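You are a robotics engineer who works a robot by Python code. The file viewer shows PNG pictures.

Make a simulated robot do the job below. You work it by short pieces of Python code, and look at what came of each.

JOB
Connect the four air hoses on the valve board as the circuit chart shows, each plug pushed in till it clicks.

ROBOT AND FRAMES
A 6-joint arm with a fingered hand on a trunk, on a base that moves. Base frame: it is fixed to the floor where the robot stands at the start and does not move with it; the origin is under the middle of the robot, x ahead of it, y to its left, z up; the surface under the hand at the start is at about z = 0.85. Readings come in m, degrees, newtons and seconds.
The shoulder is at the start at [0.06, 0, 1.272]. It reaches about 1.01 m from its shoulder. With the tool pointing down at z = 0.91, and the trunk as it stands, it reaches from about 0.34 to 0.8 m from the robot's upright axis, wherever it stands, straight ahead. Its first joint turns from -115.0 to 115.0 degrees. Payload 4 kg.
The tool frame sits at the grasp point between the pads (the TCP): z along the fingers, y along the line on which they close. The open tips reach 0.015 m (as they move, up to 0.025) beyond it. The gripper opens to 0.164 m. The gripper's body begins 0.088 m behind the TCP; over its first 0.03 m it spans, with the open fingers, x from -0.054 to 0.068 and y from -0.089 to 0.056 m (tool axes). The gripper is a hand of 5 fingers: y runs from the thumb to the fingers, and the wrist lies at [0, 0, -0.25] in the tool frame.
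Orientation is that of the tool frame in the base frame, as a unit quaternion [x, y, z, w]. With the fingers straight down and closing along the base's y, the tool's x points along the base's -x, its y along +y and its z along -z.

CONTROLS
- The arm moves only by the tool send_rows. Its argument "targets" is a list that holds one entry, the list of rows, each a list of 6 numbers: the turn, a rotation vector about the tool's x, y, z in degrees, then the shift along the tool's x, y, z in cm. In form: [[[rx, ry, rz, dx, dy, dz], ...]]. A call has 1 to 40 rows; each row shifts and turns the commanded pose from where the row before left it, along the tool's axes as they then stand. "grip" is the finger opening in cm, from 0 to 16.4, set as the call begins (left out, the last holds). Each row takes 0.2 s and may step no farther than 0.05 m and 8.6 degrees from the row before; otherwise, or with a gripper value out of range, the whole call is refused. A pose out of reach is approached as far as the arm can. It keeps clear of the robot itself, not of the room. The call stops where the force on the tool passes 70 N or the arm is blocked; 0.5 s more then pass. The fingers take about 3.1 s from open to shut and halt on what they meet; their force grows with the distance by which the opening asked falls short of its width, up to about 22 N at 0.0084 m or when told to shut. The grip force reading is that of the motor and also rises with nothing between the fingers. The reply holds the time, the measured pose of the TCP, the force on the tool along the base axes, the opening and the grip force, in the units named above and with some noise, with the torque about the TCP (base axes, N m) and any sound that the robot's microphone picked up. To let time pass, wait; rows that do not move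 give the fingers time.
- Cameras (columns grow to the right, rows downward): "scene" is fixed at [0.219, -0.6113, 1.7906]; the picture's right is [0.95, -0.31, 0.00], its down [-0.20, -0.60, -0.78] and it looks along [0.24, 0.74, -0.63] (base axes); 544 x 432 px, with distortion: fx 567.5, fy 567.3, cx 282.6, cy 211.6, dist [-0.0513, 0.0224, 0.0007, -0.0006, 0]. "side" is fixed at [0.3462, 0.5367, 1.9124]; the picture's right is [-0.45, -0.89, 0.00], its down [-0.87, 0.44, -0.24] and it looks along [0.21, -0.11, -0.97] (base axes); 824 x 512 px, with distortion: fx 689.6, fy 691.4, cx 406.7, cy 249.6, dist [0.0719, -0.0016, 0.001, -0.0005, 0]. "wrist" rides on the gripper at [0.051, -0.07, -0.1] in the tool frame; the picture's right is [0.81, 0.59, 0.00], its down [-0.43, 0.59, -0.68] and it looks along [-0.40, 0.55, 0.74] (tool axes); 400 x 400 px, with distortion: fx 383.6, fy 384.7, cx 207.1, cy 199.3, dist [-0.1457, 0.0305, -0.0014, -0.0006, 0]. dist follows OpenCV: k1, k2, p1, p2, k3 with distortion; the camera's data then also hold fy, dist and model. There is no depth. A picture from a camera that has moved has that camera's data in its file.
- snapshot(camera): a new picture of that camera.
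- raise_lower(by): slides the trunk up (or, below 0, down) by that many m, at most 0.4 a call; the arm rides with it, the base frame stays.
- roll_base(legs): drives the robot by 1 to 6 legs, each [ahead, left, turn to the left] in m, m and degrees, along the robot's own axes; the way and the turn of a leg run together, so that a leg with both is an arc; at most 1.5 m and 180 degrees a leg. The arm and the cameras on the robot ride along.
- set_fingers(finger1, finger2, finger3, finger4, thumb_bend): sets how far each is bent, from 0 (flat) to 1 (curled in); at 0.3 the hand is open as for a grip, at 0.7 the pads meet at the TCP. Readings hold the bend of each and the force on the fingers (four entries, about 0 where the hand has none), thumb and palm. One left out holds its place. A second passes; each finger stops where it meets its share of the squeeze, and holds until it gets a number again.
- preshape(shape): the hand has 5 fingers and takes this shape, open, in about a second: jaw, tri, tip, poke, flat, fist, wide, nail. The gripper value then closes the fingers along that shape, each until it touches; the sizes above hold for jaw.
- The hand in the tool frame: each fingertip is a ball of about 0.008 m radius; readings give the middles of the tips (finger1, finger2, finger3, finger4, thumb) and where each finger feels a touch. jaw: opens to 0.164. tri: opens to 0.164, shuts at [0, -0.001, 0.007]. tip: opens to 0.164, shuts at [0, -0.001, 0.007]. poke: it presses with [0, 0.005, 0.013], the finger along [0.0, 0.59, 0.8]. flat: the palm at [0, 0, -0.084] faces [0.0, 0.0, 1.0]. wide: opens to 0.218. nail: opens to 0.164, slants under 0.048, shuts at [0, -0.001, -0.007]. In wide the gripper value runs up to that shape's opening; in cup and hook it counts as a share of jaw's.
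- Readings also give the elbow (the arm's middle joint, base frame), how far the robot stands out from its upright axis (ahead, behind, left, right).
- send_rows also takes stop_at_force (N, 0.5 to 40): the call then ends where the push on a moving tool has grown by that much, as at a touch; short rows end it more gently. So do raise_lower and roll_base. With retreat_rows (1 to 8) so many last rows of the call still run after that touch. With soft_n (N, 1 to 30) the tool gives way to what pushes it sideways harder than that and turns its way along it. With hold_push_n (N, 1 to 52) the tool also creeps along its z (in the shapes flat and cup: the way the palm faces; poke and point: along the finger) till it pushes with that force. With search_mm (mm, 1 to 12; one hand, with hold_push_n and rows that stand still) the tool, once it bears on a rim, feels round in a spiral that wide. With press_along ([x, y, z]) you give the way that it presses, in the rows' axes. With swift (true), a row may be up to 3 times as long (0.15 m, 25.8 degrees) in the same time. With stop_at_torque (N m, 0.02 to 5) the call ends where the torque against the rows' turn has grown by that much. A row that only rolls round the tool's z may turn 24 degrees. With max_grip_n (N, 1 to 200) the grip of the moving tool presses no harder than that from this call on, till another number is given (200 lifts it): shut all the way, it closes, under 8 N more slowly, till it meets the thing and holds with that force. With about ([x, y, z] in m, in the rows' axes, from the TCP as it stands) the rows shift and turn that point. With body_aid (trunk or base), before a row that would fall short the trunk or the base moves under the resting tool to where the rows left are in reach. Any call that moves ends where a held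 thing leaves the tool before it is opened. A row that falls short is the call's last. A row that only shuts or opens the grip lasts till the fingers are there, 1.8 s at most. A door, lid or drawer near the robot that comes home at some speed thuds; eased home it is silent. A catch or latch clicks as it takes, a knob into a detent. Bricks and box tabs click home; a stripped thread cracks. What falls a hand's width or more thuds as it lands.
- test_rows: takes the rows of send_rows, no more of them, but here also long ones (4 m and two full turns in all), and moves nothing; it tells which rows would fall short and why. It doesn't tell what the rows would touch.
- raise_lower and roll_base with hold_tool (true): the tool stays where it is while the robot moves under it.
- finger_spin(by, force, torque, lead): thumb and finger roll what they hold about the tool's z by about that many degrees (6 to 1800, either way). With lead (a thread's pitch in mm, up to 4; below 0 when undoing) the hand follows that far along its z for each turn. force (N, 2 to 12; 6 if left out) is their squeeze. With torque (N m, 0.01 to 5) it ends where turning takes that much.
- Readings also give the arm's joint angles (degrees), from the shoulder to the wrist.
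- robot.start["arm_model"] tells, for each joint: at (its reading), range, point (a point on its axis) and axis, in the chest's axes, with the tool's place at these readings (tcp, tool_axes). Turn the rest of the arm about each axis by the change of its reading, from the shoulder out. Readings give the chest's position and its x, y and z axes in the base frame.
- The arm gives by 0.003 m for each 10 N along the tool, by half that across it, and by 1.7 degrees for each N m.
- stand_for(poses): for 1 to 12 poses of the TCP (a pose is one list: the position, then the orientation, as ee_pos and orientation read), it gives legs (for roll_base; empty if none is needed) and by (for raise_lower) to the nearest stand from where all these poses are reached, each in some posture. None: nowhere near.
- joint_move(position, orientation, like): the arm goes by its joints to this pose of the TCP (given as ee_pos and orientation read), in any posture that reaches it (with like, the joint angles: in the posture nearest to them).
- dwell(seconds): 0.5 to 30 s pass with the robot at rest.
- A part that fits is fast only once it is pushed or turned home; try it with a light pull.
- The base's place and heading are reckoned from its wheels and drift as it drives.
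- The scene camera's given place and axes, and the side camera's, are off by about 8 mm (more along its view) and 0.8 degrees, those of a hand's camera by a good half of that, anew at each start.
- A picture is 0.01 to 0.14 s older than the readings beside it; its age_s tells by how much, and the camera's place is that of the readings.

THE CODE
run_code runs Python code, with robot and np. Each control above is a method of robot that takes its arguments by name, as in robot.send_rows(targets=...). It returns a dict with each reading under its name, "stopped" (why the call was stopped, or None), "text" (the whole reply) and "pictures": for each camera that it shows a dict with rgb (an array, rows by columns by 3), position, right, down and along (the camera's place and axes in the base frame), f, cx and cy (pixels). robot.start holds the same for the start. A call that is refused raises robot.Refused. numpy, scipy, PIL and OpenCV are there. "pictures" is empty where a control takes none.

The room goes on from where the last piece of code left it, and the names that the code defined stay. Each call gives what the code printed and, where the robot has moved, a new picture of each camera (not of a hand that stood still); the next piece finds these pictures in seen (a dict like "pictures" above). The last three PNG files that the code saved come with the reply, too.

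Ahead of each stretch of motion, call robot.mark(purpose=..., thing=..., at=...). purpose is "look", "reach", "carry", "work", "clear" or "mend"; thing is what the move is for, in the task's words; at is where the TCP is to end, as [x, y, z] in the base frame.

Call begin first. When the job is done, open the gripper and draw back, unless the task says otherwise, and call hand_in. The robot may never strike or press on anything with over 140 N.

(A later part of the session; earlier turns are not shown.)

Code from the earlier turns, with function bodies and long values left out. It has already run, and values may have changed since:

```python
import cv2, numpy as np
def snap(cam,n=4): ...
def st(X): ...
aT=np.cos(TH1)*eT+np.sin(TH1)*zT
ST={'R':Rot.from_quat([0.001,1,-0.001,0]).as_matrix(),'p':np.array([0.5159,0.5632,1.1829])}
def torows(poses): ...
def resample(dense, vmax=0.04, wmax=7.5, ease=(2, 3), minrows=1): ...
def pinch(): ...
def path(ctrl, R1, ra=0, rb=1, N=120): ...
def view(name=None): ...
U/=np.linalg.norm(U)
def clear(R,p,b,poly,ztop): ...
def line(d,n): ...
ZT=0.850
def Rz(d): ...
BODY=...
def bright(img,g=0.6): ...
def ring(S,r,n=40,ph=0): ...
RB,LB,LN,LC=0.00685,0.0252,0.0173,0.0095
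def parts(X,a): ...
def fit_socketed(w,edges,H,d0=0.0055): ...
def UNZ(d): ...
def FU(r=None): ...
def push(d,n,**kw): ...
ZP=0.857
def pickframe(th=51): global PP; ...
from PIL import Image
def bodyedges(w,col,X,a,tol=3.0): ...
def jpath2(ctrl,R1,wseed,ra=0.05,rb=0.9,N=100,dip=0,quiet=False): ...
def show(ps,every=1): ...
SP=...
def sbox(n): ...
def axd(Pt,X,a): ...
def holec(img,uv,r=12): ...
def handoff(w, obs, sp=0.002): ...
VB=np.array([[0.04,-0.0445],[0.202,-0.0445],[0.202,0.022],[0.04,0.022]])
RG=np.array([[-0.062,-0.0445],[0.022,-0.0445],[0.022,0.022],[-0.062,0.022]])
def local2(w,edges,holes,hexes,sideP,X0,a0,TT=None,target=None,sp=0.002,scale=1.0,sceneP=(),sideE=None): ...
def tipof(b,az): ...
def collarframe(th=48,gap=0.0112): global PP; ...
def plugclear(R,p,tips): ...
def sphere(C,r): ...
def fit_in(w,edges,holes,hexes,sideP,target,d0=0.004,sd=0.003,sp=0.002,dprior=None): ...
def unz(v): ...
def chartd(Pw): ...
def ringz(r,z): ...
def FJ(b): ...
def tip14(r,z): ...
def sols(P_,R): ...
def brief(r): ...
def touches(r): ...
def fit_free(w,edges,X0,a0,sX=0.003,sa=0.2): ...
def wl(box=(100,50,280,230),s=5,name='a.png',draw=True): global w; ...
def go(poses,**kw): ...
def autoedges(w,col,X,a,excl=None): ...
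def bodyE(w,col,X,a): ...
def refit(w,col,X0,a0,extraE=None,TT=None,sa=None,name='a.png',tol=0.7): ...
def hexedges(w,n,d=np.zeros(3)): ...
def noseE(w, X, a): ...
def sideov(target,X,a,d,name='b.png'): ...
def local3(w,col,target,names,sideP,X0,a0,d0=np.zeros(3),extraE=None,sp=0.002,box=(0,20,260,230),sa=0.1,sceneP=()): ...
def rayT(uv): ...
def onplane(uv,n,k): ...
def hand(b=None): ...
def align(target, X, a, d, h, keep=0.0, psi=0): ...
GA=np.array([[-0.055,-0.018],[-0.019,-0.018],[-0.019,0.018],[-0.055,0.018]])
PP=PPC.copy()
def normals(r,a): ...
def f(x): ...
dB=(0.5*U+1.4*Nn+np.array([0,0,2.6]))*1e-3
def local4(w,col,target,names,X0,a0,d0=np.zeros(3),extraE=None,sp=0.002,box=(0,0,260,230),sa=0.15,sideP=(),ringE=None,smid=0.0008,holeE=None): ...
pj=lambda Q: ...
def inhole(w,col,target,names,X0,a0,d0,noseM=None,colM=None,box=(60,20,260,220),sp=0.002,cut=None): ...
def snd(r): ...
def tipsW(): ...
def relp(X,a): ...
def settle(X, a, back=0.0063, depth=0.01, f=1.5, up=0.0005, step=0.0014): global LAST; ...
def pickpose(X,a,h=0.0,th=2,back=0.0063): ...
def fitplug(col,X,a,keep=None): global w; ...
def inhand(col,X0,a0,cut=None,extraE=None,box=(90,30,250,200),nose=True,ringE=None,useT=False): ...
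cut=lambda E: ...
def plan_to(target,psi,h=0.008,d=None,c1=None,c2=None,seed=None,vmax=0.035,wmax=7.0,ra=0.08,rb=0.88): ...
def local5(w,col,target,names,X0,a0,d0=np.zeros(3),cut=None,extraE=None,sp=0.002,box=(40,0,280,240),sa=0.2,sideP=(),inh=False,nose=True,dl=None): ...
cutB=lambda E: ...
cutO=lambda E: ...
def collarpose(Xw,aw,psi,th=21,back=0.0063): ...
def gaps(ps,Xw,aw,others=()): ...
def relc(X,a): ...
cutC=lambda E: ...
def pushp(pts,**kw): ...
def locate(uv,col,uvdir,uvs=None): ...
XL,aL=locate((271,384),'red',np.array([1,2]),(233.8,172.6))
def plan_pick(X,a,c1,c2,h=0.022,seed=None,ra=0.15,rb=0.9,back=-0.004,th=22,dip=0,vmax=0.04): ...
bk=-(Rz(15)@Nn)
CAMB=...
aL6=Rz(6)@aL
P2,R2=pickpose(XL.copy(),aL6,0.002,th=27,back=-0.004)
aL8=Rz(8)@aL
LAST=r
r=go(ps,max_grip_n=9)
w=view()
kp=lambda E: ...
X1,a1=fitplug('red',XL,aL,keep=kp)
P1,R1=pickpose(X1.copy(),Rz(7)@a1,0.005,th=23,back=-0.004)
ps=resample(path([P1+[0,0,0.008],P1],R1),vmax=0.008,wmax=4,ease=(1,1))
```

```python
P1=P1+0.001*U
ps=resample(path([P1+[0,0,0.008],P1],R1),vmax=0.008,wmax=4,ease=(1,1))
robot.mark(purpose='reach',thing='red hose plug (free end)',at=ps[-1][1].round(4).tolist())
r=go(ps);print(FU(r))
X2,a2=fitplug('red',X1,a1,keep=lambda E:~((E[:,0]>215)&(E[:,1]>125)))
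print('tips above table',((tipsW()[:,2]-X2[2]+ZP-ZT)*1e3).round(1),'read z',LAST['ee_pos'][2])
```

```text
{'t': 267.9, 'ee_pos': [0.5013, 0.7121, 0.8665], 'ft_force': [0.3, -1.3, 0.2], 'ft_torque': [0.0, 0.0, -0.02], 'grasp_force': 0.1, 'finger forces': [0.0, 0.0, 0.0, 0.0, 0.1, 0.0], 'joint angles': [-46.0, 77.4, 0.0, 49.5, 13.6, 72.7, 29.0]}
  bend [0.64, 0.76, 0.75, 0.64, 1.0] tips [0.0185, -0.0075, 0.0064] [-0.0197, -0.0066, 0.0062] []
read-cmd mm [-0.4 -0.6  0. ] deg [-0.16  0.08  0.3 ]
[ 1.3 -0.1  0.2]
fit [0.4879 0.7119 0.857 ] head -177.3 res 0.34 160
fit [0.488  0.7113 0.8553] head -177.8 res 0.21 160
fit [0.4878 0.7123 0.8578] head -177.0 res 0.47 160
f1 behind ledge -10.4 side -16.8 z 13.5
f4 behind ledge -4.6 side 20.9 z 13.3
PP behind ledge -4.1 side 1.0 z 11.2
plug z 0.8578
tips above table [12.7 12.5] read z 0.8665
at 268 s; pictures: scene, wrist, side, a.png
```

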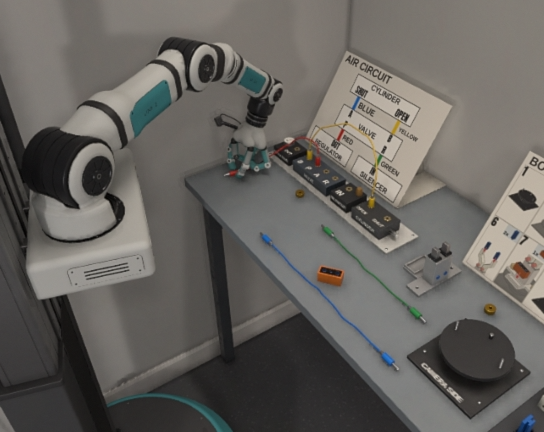

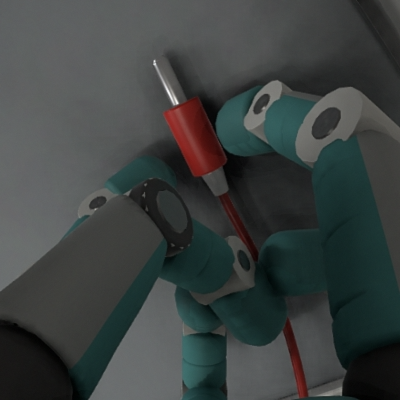

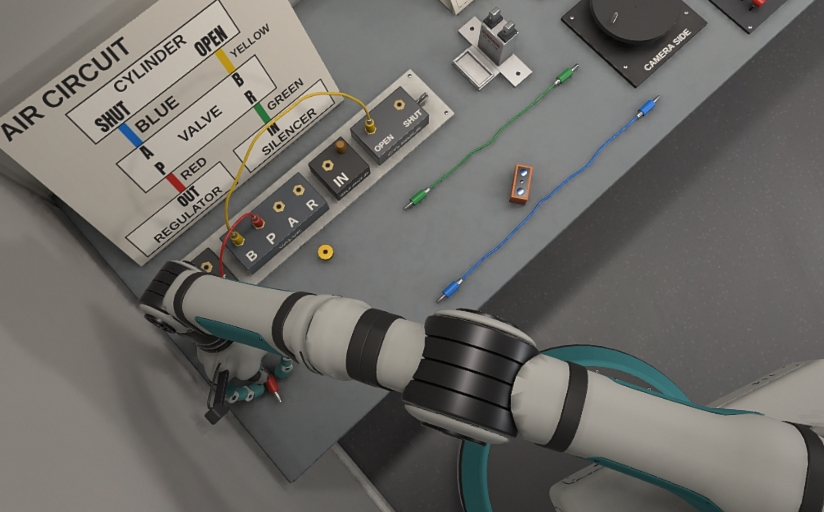

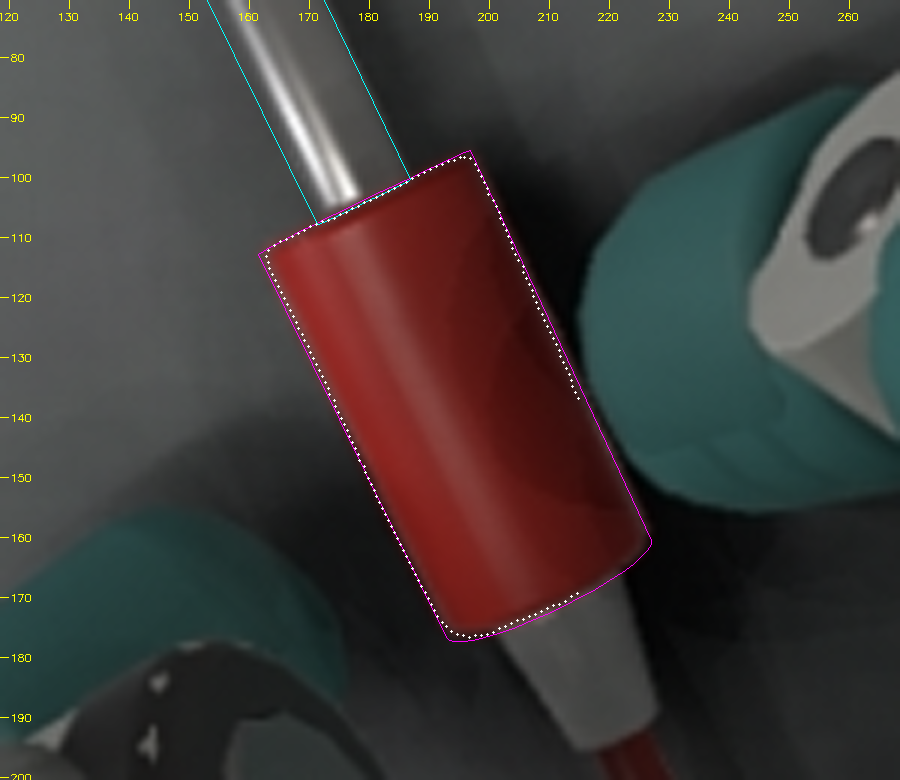

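```python
cc=np.cross([0,0,1],a2)
r=go(line(np.array([0,0,-0.0022])-cc*0.0007,1)*3);print(FU(r));normals(r,aT)
if max(r['finger forces'])<0.3:
    r=robot.set_fingers(finger1=0.72,finger4=0.72);LAST=r;brief(r);print(FU(r));normals(r,aT)
HA=ST['R'].T@a2;HX=ST['R'].T@(X2-ST['p']);wl((100,50,270,220),5)
```

```text
{'t': 268.6, 'ee_pos': [0.5009, 0.7135, 0.8653], 'ft_force': [0.6, 0.7, 0.1], 'mean force': [-0.9, -0.03, 0.12], 'ft_torque': [-0.02, -0.01, 0.02], 'grasp_force': 0.0, 'finger forces': [0.0, 0.0, 0.1, 0.0, 0.1, 0.1], 'joint angles': [-46.0, 77.8, 0.0, 49.1, 13.6, 72.7, 29.0]}
  bend [0.64, 0.76, 0.75, 0.64, 1.0] tips [0.0185, -0.0075, 0.0064] [-0.0197, -0.0066, 0.0062] []
read-cmd mm [-0.7  0.1  1. ] deg [-0.16  0.08  0.3 ]
[-0.2 -0.9  0.1]
{'t': 269.9, 'ee_pos': [0.5016, 0.7139, 0.8652], 'ft_force': [-0.4, 0.0, 1.3], 'mean force': [0.08, 0.0, 0.13], 'ft_torque': [0.01, 0.05, -0.03], 'grasp_force': 1.7, 'finger forces': [1.5, 0.0, 0.0, 1.3, 0.1, 0.1], 'joint angles': [-46.0, 77.7, 0.0, 49.1, 13.6, 72.7, 29.0]}
  bend [0.67, 0.76, 0.75, 0.67, 1.0] tips [0.0139, -0.0052, 0.0071] [-0.0146, -0.0049, 0.0068] [('touch', [[0.0109, -0.0024, 0.0135], None, None, [-0.0104, -0.0016, 0.0125], None])]
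[0.  0.1 0.1]
  f1 force 1.5 touch-tip (a,b,c) mm [-0.1  7.   3. ]
  f4 force 1.3 touch-tip (a,b,c) mm [-0.8  6.5 -4.2]
at 270 s; pictures: scene, wrist, side, a.png
```

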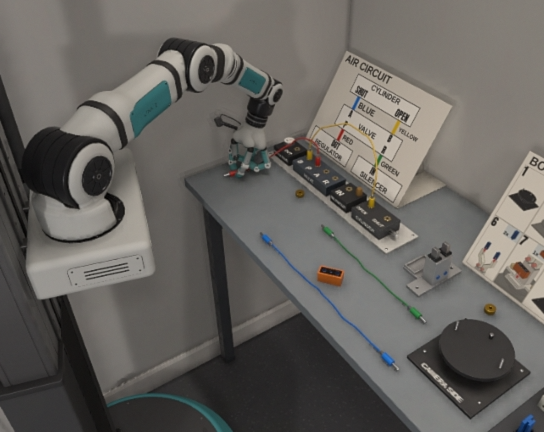

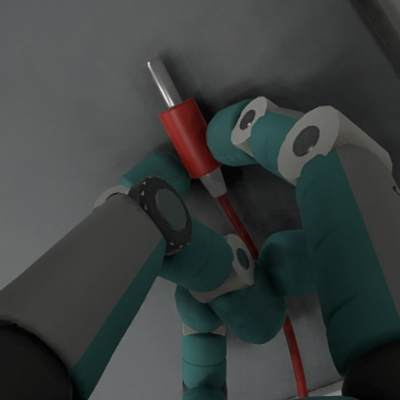

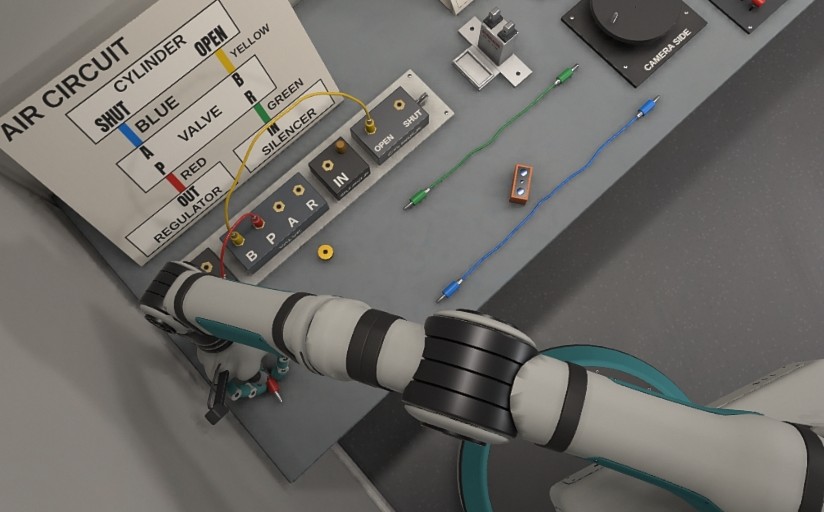

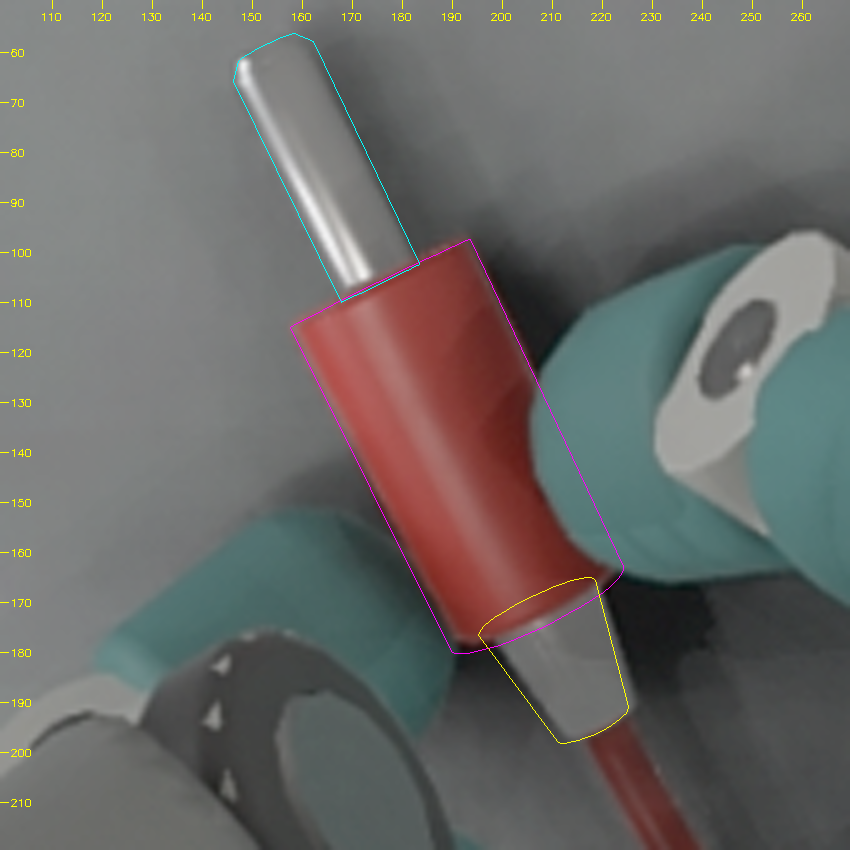

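```python
import inspect
wl(box=(60,20,300,240),s=4)
sv=snap('side');Image.fromarray(sv['rgb']).resize((1648,1024),Image.BICUBIC).save('b.png')
sc=snap('scene');Image.fromarray(sc['rgb']).resize((1088,864),Image.BICUBIC).save('c.png')
```

```text
at 270 s; pictures: a.png, b.png, c.png
```

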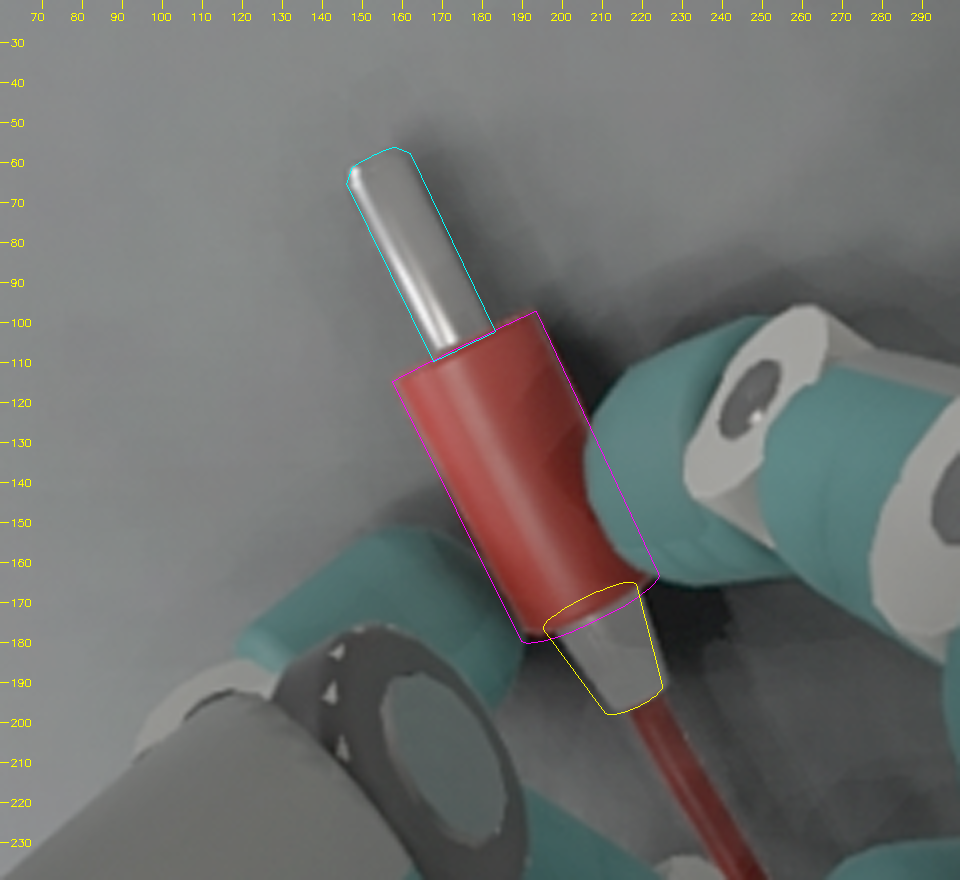

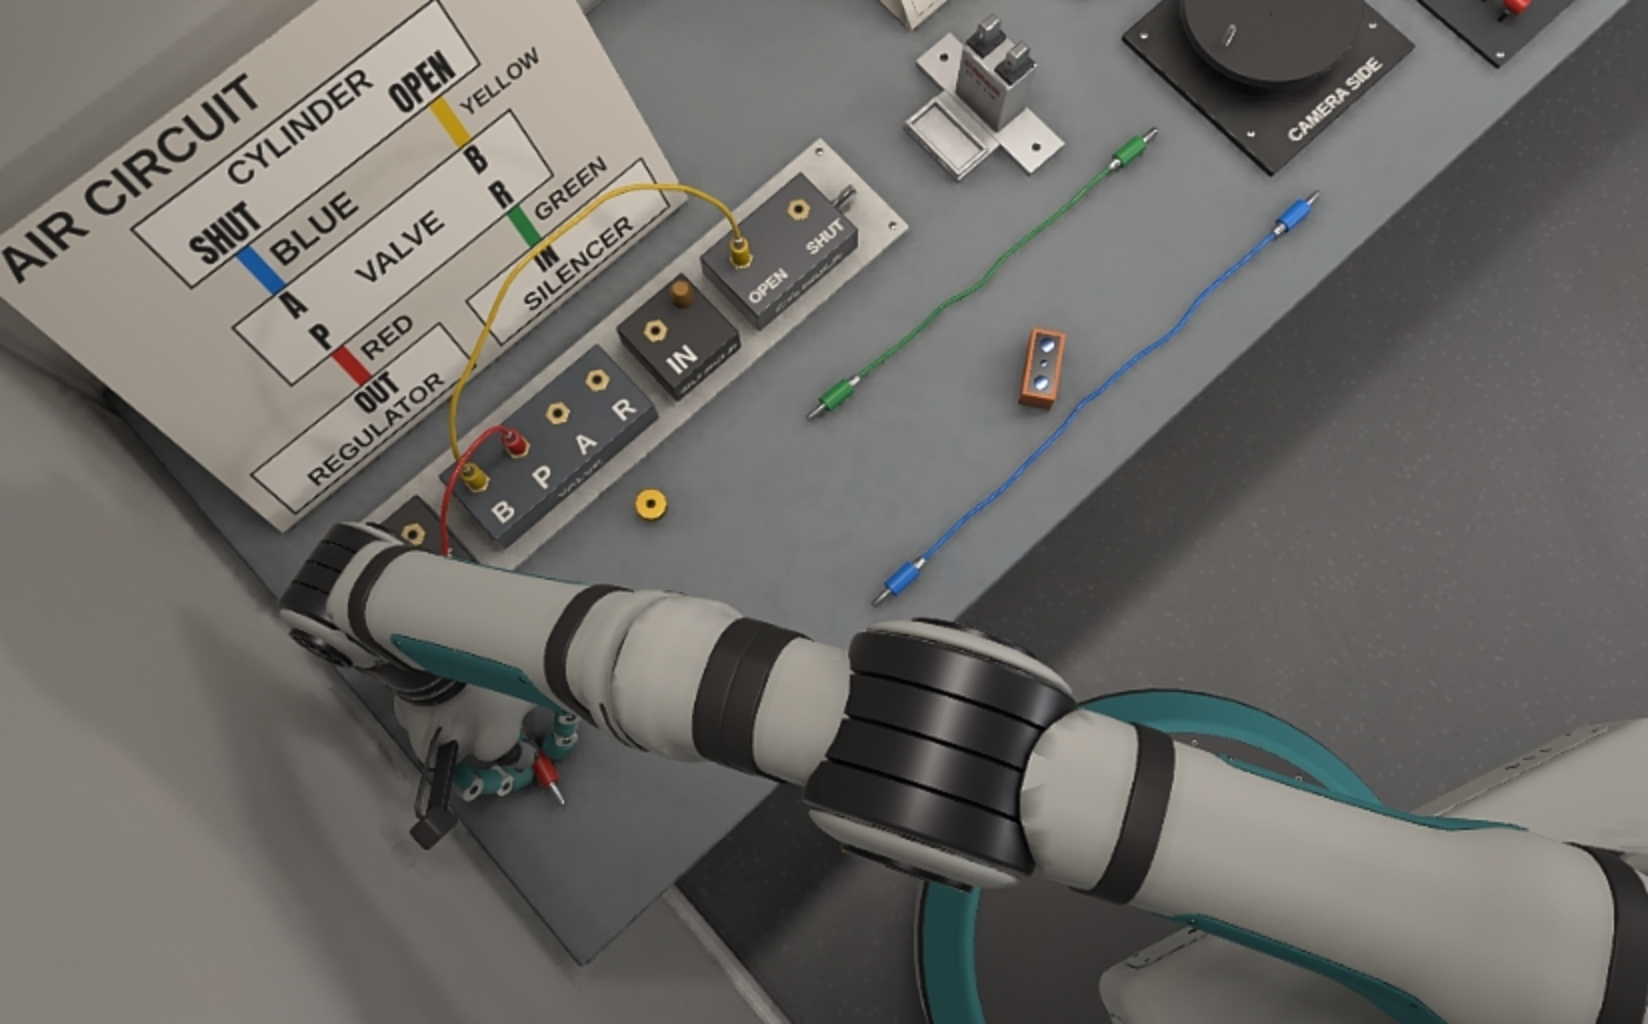

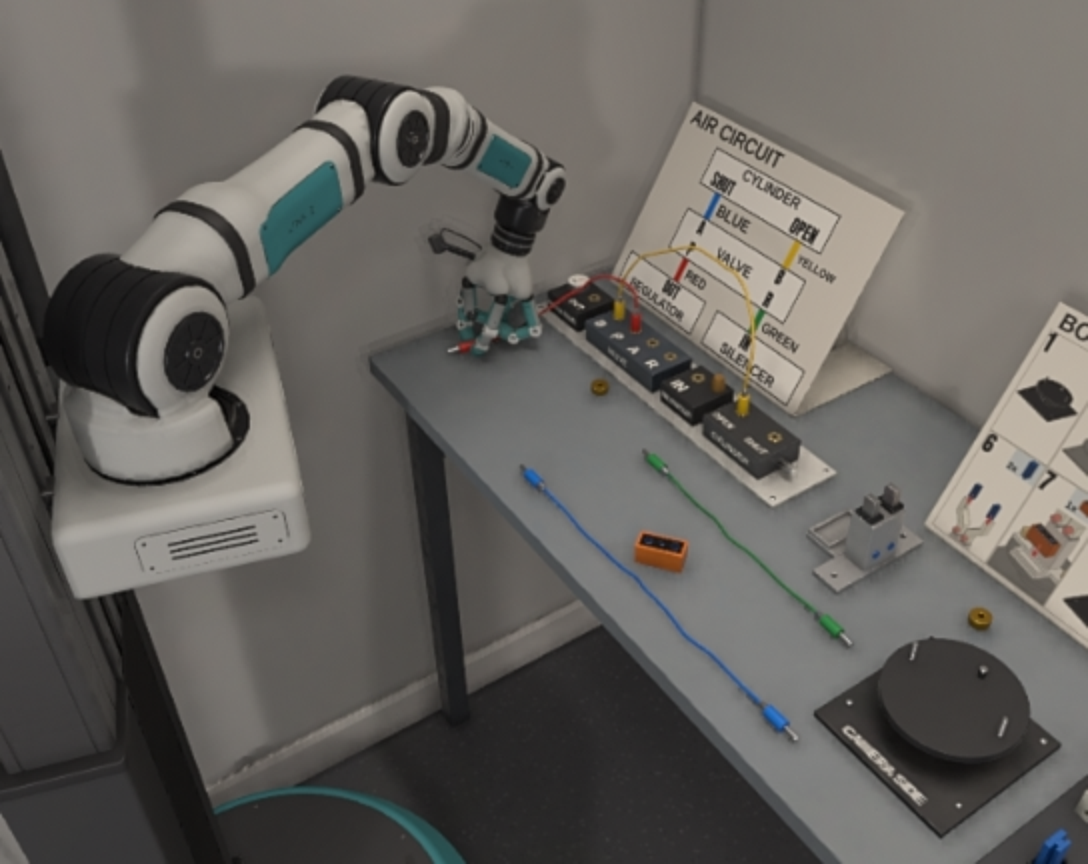

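```python
robot.mark(purpose='reach',thing='second red plug',at=(ST['p']+[0,0,0.0007]).tolist())
r=go(line([0,0,0.0007],1),max_grip_n=9)
r=robot.set_fingers(finger1=0.72,finger4=0.72);LAST=r;brief(r);normals(r,HA)
T=np.array(r['fingertips'])[[0,3]];print('gap',np.linalg.norm(T[0]-T[1]),T)
wl(box=(100,30,280,230),s=5)
```

```text
{'t': 270.6, 'ee_pos': [0.5016, 0.7143, 0.8656], 'ft_force': [0.5, -0.3, 1.3], 'ft_torque': [0.0, 0.03, -0.03], 'grasp_force': 1.6, 'finger forces': [1.6, 0.0, 0.0, 1.8, 0.1, 0.1], 'joint angles': [-46.1, 77.8, 0.0, 48.9, 13.6, 72.9, 29.1]}
  bend [0.67, 0.76, 0.75, 0.67, 1.0] tips [0.0128, -0.0042, 0.0068] [-0.0132, -0.004, 0.0066] [('touch', [[0.0088, -0.003, 0.0123], None, None, [-0.0087, -0.0014, 0.0118], None])]
read-cmd mm [-0.   0.9  0.6] deg [-0.16  0.08  0.3 ]
{'t': 271.5, 'ee_pos': [0.5007, 0.7135, 0.866], 'ft_force': [0.6, 0.4, 2.5], 'mean force': [0.04, -0.16, 2.29], 'ft_torque': [-0.01, 0.04, -0.01], 'grasp_force': 2.8, 'finger forces': [2.6, 0.0, 0.0, 2.5, 0.0, 0.0], 'joint angles': [-46.1, 77.6, 0.0, 49.2, 13.6, 72.8, 29.1]}
  bend [0.66, 0.76, 0.75, 0.66, 1.0] tips [0.0133, -0.004, 0.008] [-0.0138, -0.0042, 0.0088] [('touch', [[0.0087, -0.003, 0.0117], None, None, [-0.009, -0.0011, 0.0117], None])]
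  f1 force 2.6 touch-tip (a,b,c) mm [-0.1  4.   4.4]
  f4 force 2.5 touch-tip (a,b,c) mm [-1.1  3.6 -5.2]
gap 0.02711254322264881 [[ 0.0133 -0.004   0.008 ]
 [-0.0138 -0.0042  0.0088]]
at 272 s; pictures: scene, wrist, side, a.png
```

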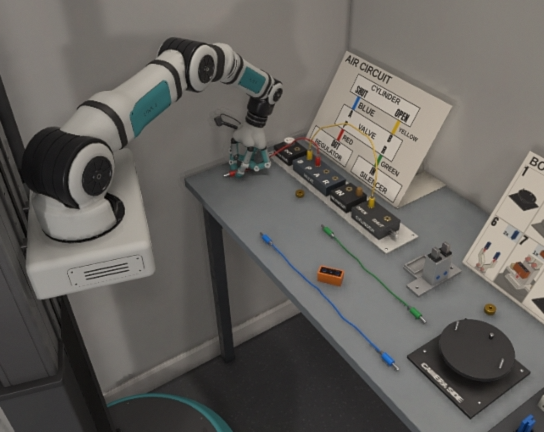

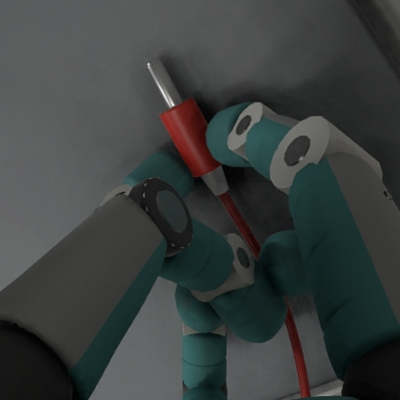

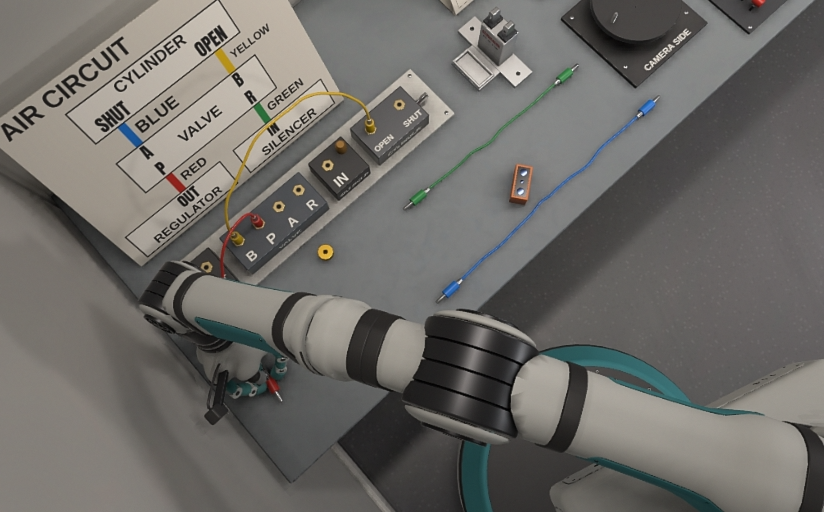

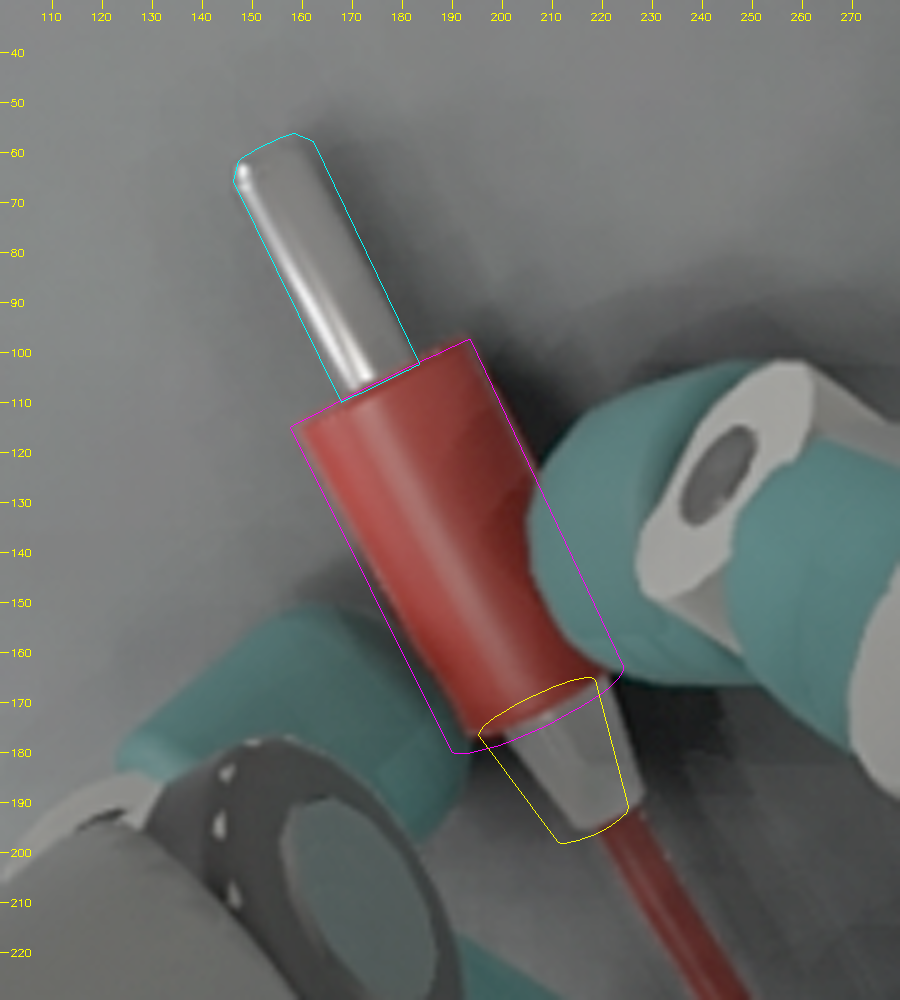

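```python
d=np.array([0,0,0.022])+0.004*U
robot.mark(purpose='carry',thing='second red plug',at=(ST['p']+d).tolist())
p0=ST['p'].copy();R0=ST['R'].copy()
ps=[(R0,p0+np.array([0,0,z])+u*U) for z,u in [(0.001,0),(0.003,0),(0.007,0.0005),(0.013,0.002),(0.019,0.0035),(0.022,0.004)]]
r=go(ps);normals(r,HA)
w=view()
X,a=inhand('red',HX,HA,cutB,nose=False,useT=True)
```

```text
{'t': 273.0, 'ee_pos': [0.5028, 0.7096, 0.8866], 'ft_force': [-0.2, 0.1, -1.0], 'ft_torque': [-0.01, 0.03, 0.01], 'grasp_force': 1.1, 'finger forces': [1.1, 0.0, 0.0, 1.2, 0.0, 0.0], 'joint angles': [-45.7, 74.4, 0.0, 52.2, 13.5, 73.0, 28.8]}
  bend [0.66, 0.76, 0.75, 0.66, 1.0] tips [0.013, -0.0044, 0.0098] [-0.0124, -0.0023, 0.0098] [('touch', [[0.0072, -0.0029, 0.0116], None, None, [-0.0059, -0.0025, 0.0107], None])]
read-cmd mm [ 0.   0.1 -0.4] deg [-0.27 -0.01  0.16]
  f1 force 1.1 touch-tip (a,b,c) mm [-1.4  2.5  5.5]
  f4 force 1.2 touch-tip (a,b,c) mm [ 1.4  0.4 -6.4]
X [ 0.0015 -0.0095  0.0145] az/el [-82.5  21.5] bias [0.85 0.3 ] res 0.22 tips behind ledge -5.0, axis outside 2.1
at 273 s; pictures: scene, wrist, side, a.png
```

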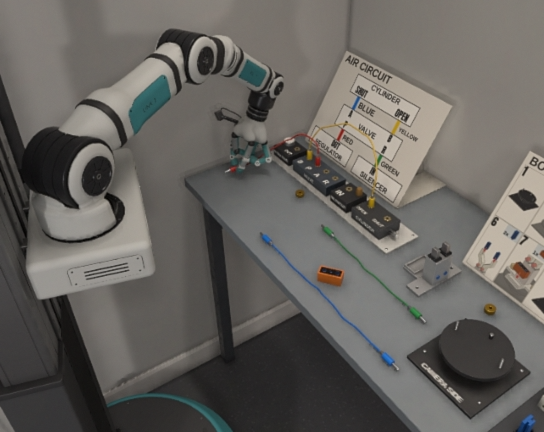

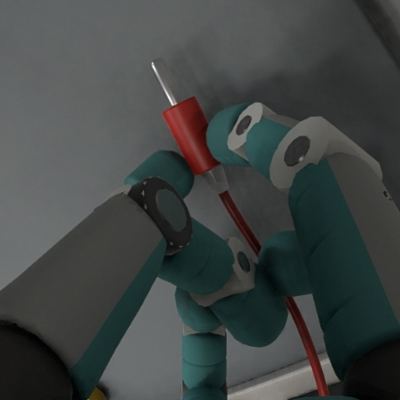

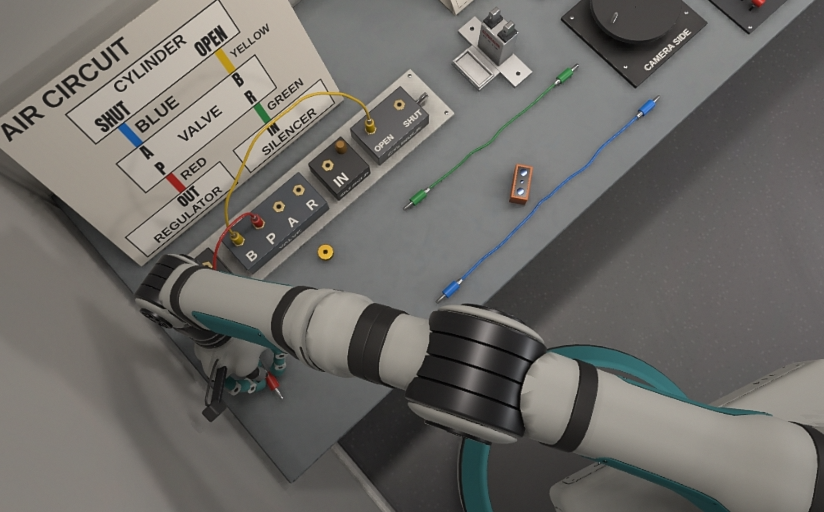

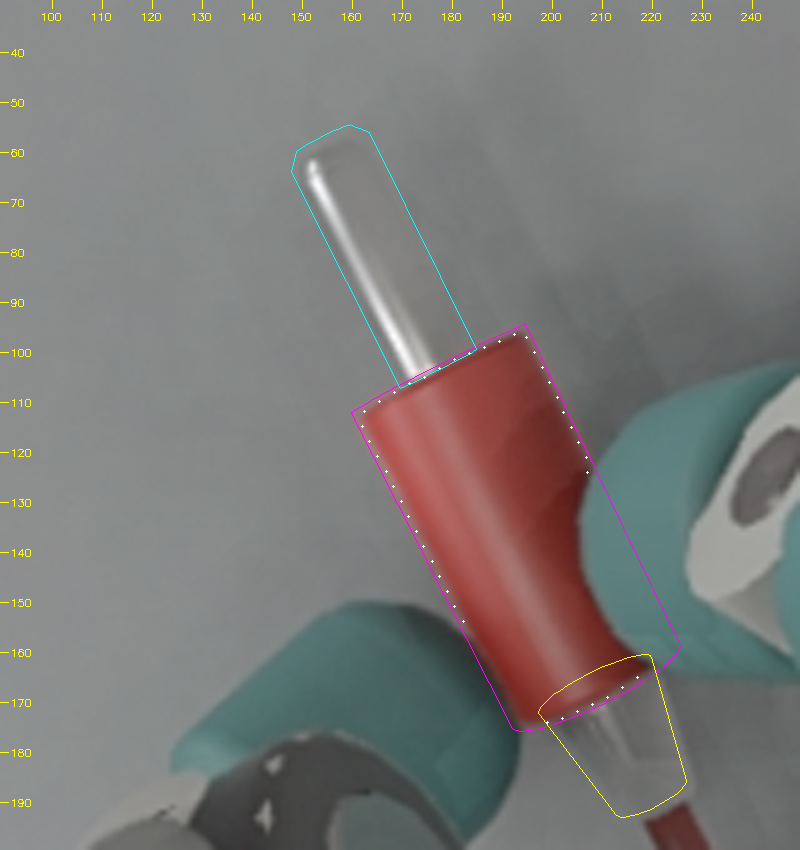

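```python
HX,HA=X,a
print('GA',GA if not isinstance(GA,np.ndarray) else st(np.c_[GA[:,:2],np.zeros(len(GA))]) if GA.shape[1]==2 else st(GA));print('RG',RG);print('VB',VB)
p=pinch()
ps=plan_to('OUT',15,c1=None)
H=np.concatenate(list(hand(0.7).values())+[BODY,CAMB])
print('min s',[round(float(st(p_+H@R_.T)[:,0].min()),3) for R_,p_ in ps])
print('min z',[round(float((p_+H@R_.T)[:,2].min()),3) for R_,p_ in ps])
print('tip z',[round(float((p_+R_@PP)[2]),3) for R_,p_ in ps])
```

```text
GA [[ 0.5051 -0.9175]
 [ 0.5153 -0.883 ]
 [ 0.4807 -0.8728]
 [ 0.4706 -0.9074]]
RG [[-0.062  -0.0445]
 [ 0.022  -0.0445]
 [ 0.022   0.022 ]
 [-0.062   0.022 ]]
VB [[ 0.04   -0.0445]
 [ 0.202  -0.0445]
 [ 0.202   0.022 ]
 [ 0.04    0.022 ]]
[[-45, 63, 95, 18, -47, -15]]
q0 [-46.  75.  52.  14.  73.  29.] q1 [-45.  63.  95.  18. -47. -15.] turn 99.0 direct 95.0
0 [-0.045 -0.22 ] 0.889 a [-0.23 -0.97  0.02] z [-0.04 -0.38 -0.92] 0.037 [-46.  73.  53.  14.  73.  29.]
1 [-0.044 -0.212] 0.905 a [-0.22 -0.97 -0.03] z [-0.07 -0.33 -0.94] 0.053 [-45.  69.  58.  14.  69.  28.]
2 [-0.041 -0.201] 0.917 a [-0.21 -0.97 -0.12] z [-0.11 -0.23 -0.97] 0.068 [-45.  63.  67.  14.  60.  24.]
3 [-0.038 -0.188] 0.925 a [-0.21 -0.95 -0.22] z [-0.15 -0.13 -0.98] 0.079 [-44.  58.  73.  14.  52.  21.]
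4 [-0.035 -0.176] 0.931 a [-0.2  -0.93 -0.32] z [-0.19 -0.02 -0.98] 0.088 [-44.  54.  79.  15.  44.  18.]
5 [-0.032 -0.163] 0.936 a [-0.19 -0.89 -0.42] z [-0.22  0.09 -0.97] 0.095 [-44.  51.  85.  15.  35.  15.]
6 [-0.029 -0.15 ] 0.939 a [-0.18 -0.84 -0.51] z [-0.24  0.2  -0.95] 0.102 [-44.  48.  89.  15.  27.  12.]
7 [-0.026 -0.136] 0.941 a [-0.17 -0.78 -0.6 ] z [-0.25  0.3  -0.92] 0.107 [-44.  46.  93.  16.  18.   9.]
8 [-0.023 -0.122] 0.943 a [-0.16 -0.71 -0.69] z [-0.27  0.4  -0.88] 0.112 [-44.  45.  97.  16.  10.   6.]
9 [-0.02  -0.108] 0.943 a [-0.14 -0.62 -0.77] z [-0.27  0.49 -0.82] 0.115 [-45.  45. 100.  15.   1.   4.]
10 [-0.016 -0.093] 0.943 a [-0.12 -0.53 -0.84] z [-0.28  0.58 -0.76] 0.117 [-45.  45. 102.  16.  -7.  -0.]
11 [-0.013 -0.078] 0.942 a [-0.1  -0.43 -0.9 ] z [-0.28  0.66 -0.7 ] 0.118 [-45.  46. 103.  17. -16.  -3.]
12 [-0.01  -0.063] 0.939 a [-0.07 -0.32 -0.94] z [-0.27  0.74 -0.62] 0.118 [-46.  48. 104.  17. -24.  -6.]
13 [-0.007 -0.047] 0.936 a [-0.04 -0.21 -0.98] z [-0.27  0.8  -0.54] 0.1 [-46.  51. 103.  17. -33.  -9.]
14 [-0.003 -0.03 ] 0.929 a [-0.02 -0.1  -1.  ] z [-0.26  0.86 -0.45] 0.078 [-46.  55. 102.  18. -41. -12.]
15 [-0.001 -0.017] 0.922 a [ 0.   -0.01 -1.  ] z [-0.25  0.89 -0.38] 0.058 [-46.  59.  99.  18. -47. -15.]
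16 [ 0.001 -0.004] 0.91 a [ 0. -0. -1.] z [-0.24  0.9  -0.37] 0.045 [-45.  62.  96.  18. -47. -15.]
17 [0.001 0.001] 0.903 a [-0. -0. -1.] z [-0.24  0.9  -0.37] 0.038 [-45.  63.  95.  18. -47. -15.]
cam z [1.018, 1.051, 1.065, 1.064, 1.051, 1.028, 0.997, 0.956, 0.923] VB [66.2, 77.7, 94.8, 103.6, 94.3, 86.9, 80.1, 70.5, 49.9]
min s [-0.112, -0.106, -0.095, -0.085, -0.076, -0.067, -0.06, -0.053, -0.048, -0.045, -0.043, -0.042, -0.041, -0.041, -0.04, -0.041, -0.039, -0.039]
min z [0.892, 0.909, 0.924, 0.935, 0.944, 0.952, 0.959, 0.964, 0.969, 0.972, 0.975, 0.976, 0.975, 0.958, 0.936, 0.915, 0.902, 0.895]
tip z [0.889, 0.905, 0.917, 0.925, 0.931, 0.936, 0.939, 0.941, 0.943, 0.943, 0.943, 0.942, 0.939, 0.936, 0.929, 0.922, 0.91, 0.903]
at 273 s; pictures: none, as the robot has not moved
```

```python
print(GA.round(3),[clear(R_,p_,0.7,GA,0.905) for R_,p_ in ps[-1:]])
robot.mark(purpose='carry',thing='second red plug to regulator OUT',at=ps[-1][1].tolist())
r=robot.set_fingers(finger1=0.72,finger4=0.72);LAST=r;brief(r);normals(r,HA)
assert min(r['finger forces'][0],r['finger forces'][3])>0.8
r=go(ps);normals(r,HA)
wl(box=(40,0,280,240),s=4)
```

```text
[[-0.055 -0.018]
 [-0.019 -0.018]
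 [-0.019  0.018]
 [-0.055  0.018]] [{'f1': 23.9, 'f2': 67.0, 'f3': 78.6, 'f4': 41.2, 'th': 50.5}]
{'t': 273.9, 'ee_pos': [0.5026, 0.7095, 0.8863], 'ft_force': [0.1, -0.6, 0.2], 'mean force': [-0.44, 0.34, -0.14], 'ft_torque': [-0.01, 0.0, -0.02], 'grasp_force': 2.8, 'finger forces': [2.4, 0.1, 0.0, 2.5, 0.0, 0.0], 'joint angles': [-45.7, 74.4, 0.0, 52.1, 13.5, 73.1, 28.8]}
  bend [0.67, 0.76, 0.75, 0.66, 1.0] tips [0.0127, -0.0041, 0.0074] [-0.0123, -0.0029, 0.0088] [('touch', [[0.0073, -0.0036, 0.0101], None, None, [-0.0057, -0.0017, 0.0101], None])]
  f1 force 2.4 touch-tip (a,b,c) mm [-0.1  3.   5.3]
  f4 force 2.5 touch-tip (a,b,c) mm [ 0.2  1.3 -6.7]
{'t': 277.9, 'ee_pos': [0.6752, 0.7194, 0.9471], 'ft_force': [0.3, 0.0, -1.0], 'ft_torque': [0.0, 0.0, 0.05], 'grasp_force': 2.3, 'finger forces': [2.4, 0.1, 0.0, 2.4, 0.0, 0.0], 'joint angles': [-45.2, 62.3, 0.0, 95.5, 17.2, -47.0, -14.2]}
  bend [0.67, 0.76, 0.75, 0.66, 1.0] tips [0.0127, -0.0041, 0.0074] [-0.0123, -0.0029, 0.0088] [('touch', [[0.0076, -0.0026, 0.0105], None, None, [-0.0061, -0.0019, 0.0115], None])]
read-cmd mm [-0.6  0.4  0.3] deg [-0.03  0.37  0.2 ]
  f1 force 2.4 touch-tip (a,b,c) mm [-0.9  3.7  4.9]
  f4 force 2.4 touch-tip (a,b,c) mm [ 0.8  2.6 -6.3]
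at 278 s; pictures: scene, wrist, side, a.png
```

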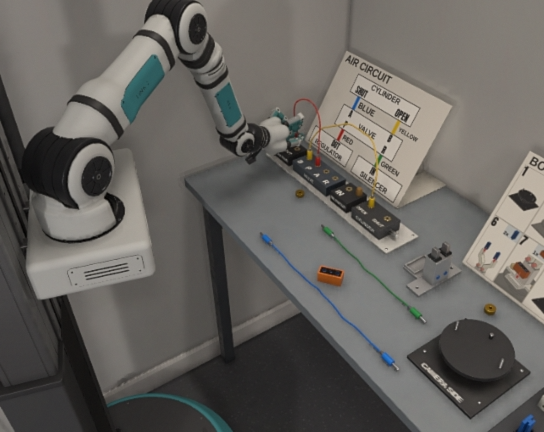

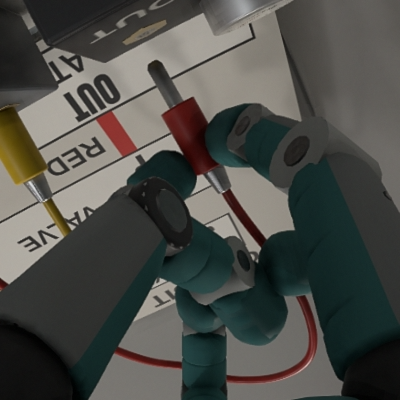

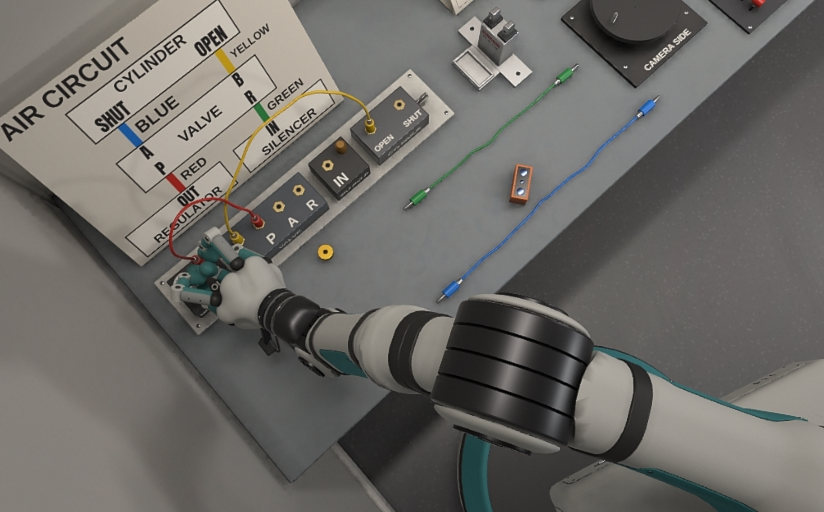

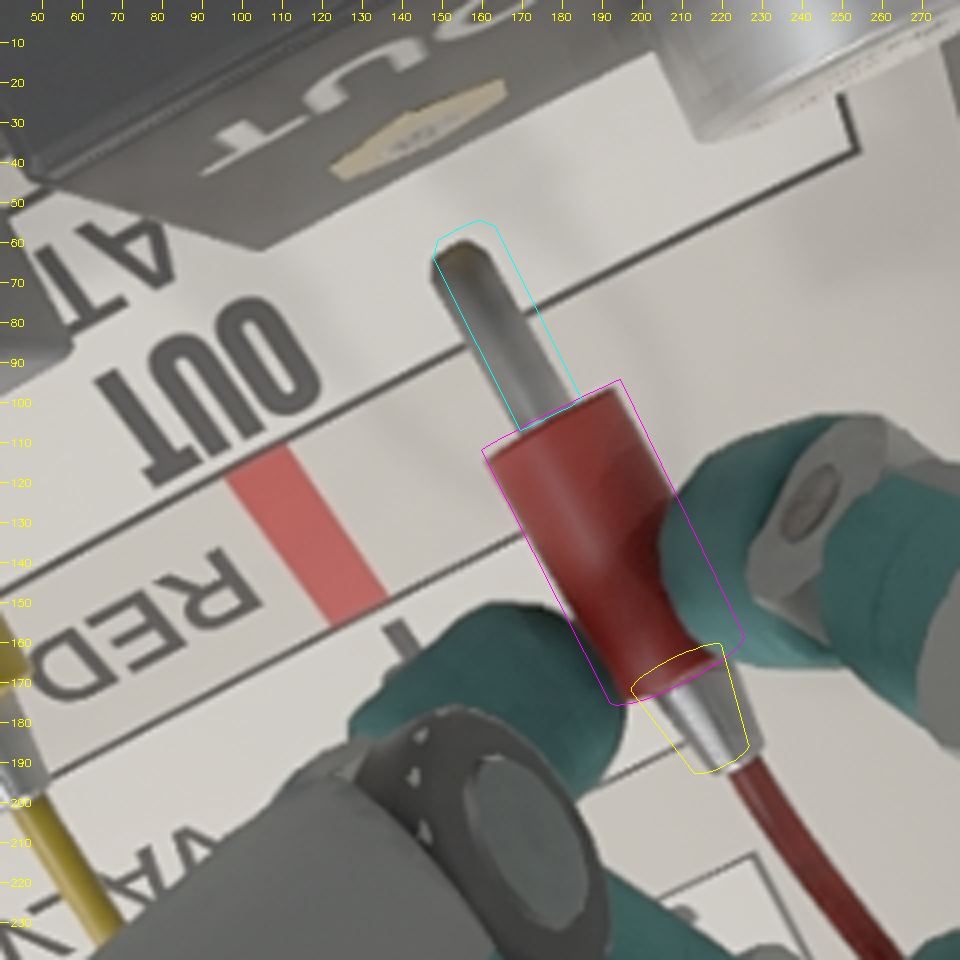

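```python
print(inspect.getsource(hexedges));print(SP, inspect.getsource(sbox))
X,a,d,e=local5(w,'red','OUT',['OUT'],HX,HA,dB,cutB,dl=0.0017)
sv=snap('side',6);sideov('OUT',X,a,d)
```

```text
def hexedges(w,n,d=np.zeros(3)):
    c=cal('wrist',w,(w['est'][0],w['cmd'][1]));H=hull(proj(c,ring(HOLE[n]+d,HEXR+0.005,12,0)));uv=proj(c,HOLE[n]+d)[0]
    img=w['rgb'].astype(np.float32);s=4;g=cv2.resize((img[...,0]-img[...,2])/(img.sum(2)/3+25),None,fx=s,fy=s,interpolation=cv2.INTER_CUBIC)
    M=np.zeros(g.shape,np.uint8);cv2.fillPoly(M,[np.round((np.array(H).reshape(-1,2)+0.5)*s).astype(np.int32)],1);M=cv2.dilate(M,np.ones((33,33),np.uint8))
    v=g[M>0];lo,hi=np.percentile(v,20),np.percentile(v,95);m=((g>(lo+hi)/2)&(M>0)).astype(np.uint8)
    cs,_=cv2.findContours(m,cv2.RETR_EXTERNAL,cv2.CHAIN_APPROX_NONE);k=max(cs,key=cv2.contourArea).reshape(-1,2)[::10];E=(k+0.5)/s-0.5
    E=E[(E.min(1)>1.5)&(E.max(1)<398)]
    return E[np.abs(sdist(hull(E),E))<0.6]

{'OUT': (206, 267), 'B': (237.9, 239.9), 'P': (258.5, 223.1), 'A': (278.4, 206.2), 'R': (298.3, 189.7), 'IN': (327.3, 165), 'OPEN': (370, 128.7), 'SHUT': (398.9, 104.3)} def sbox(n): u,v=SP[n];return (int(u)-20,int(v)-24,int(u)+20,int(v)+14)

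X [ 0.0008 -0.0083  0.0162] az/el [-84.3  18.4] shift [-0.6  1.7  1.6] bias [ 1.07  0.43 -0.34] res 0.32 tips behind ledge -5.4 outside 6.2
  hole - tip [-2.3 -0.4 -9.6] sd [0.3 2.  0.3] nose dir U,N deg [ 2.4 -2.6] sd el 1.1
at 278 s; pictures: a.png, b.png
```

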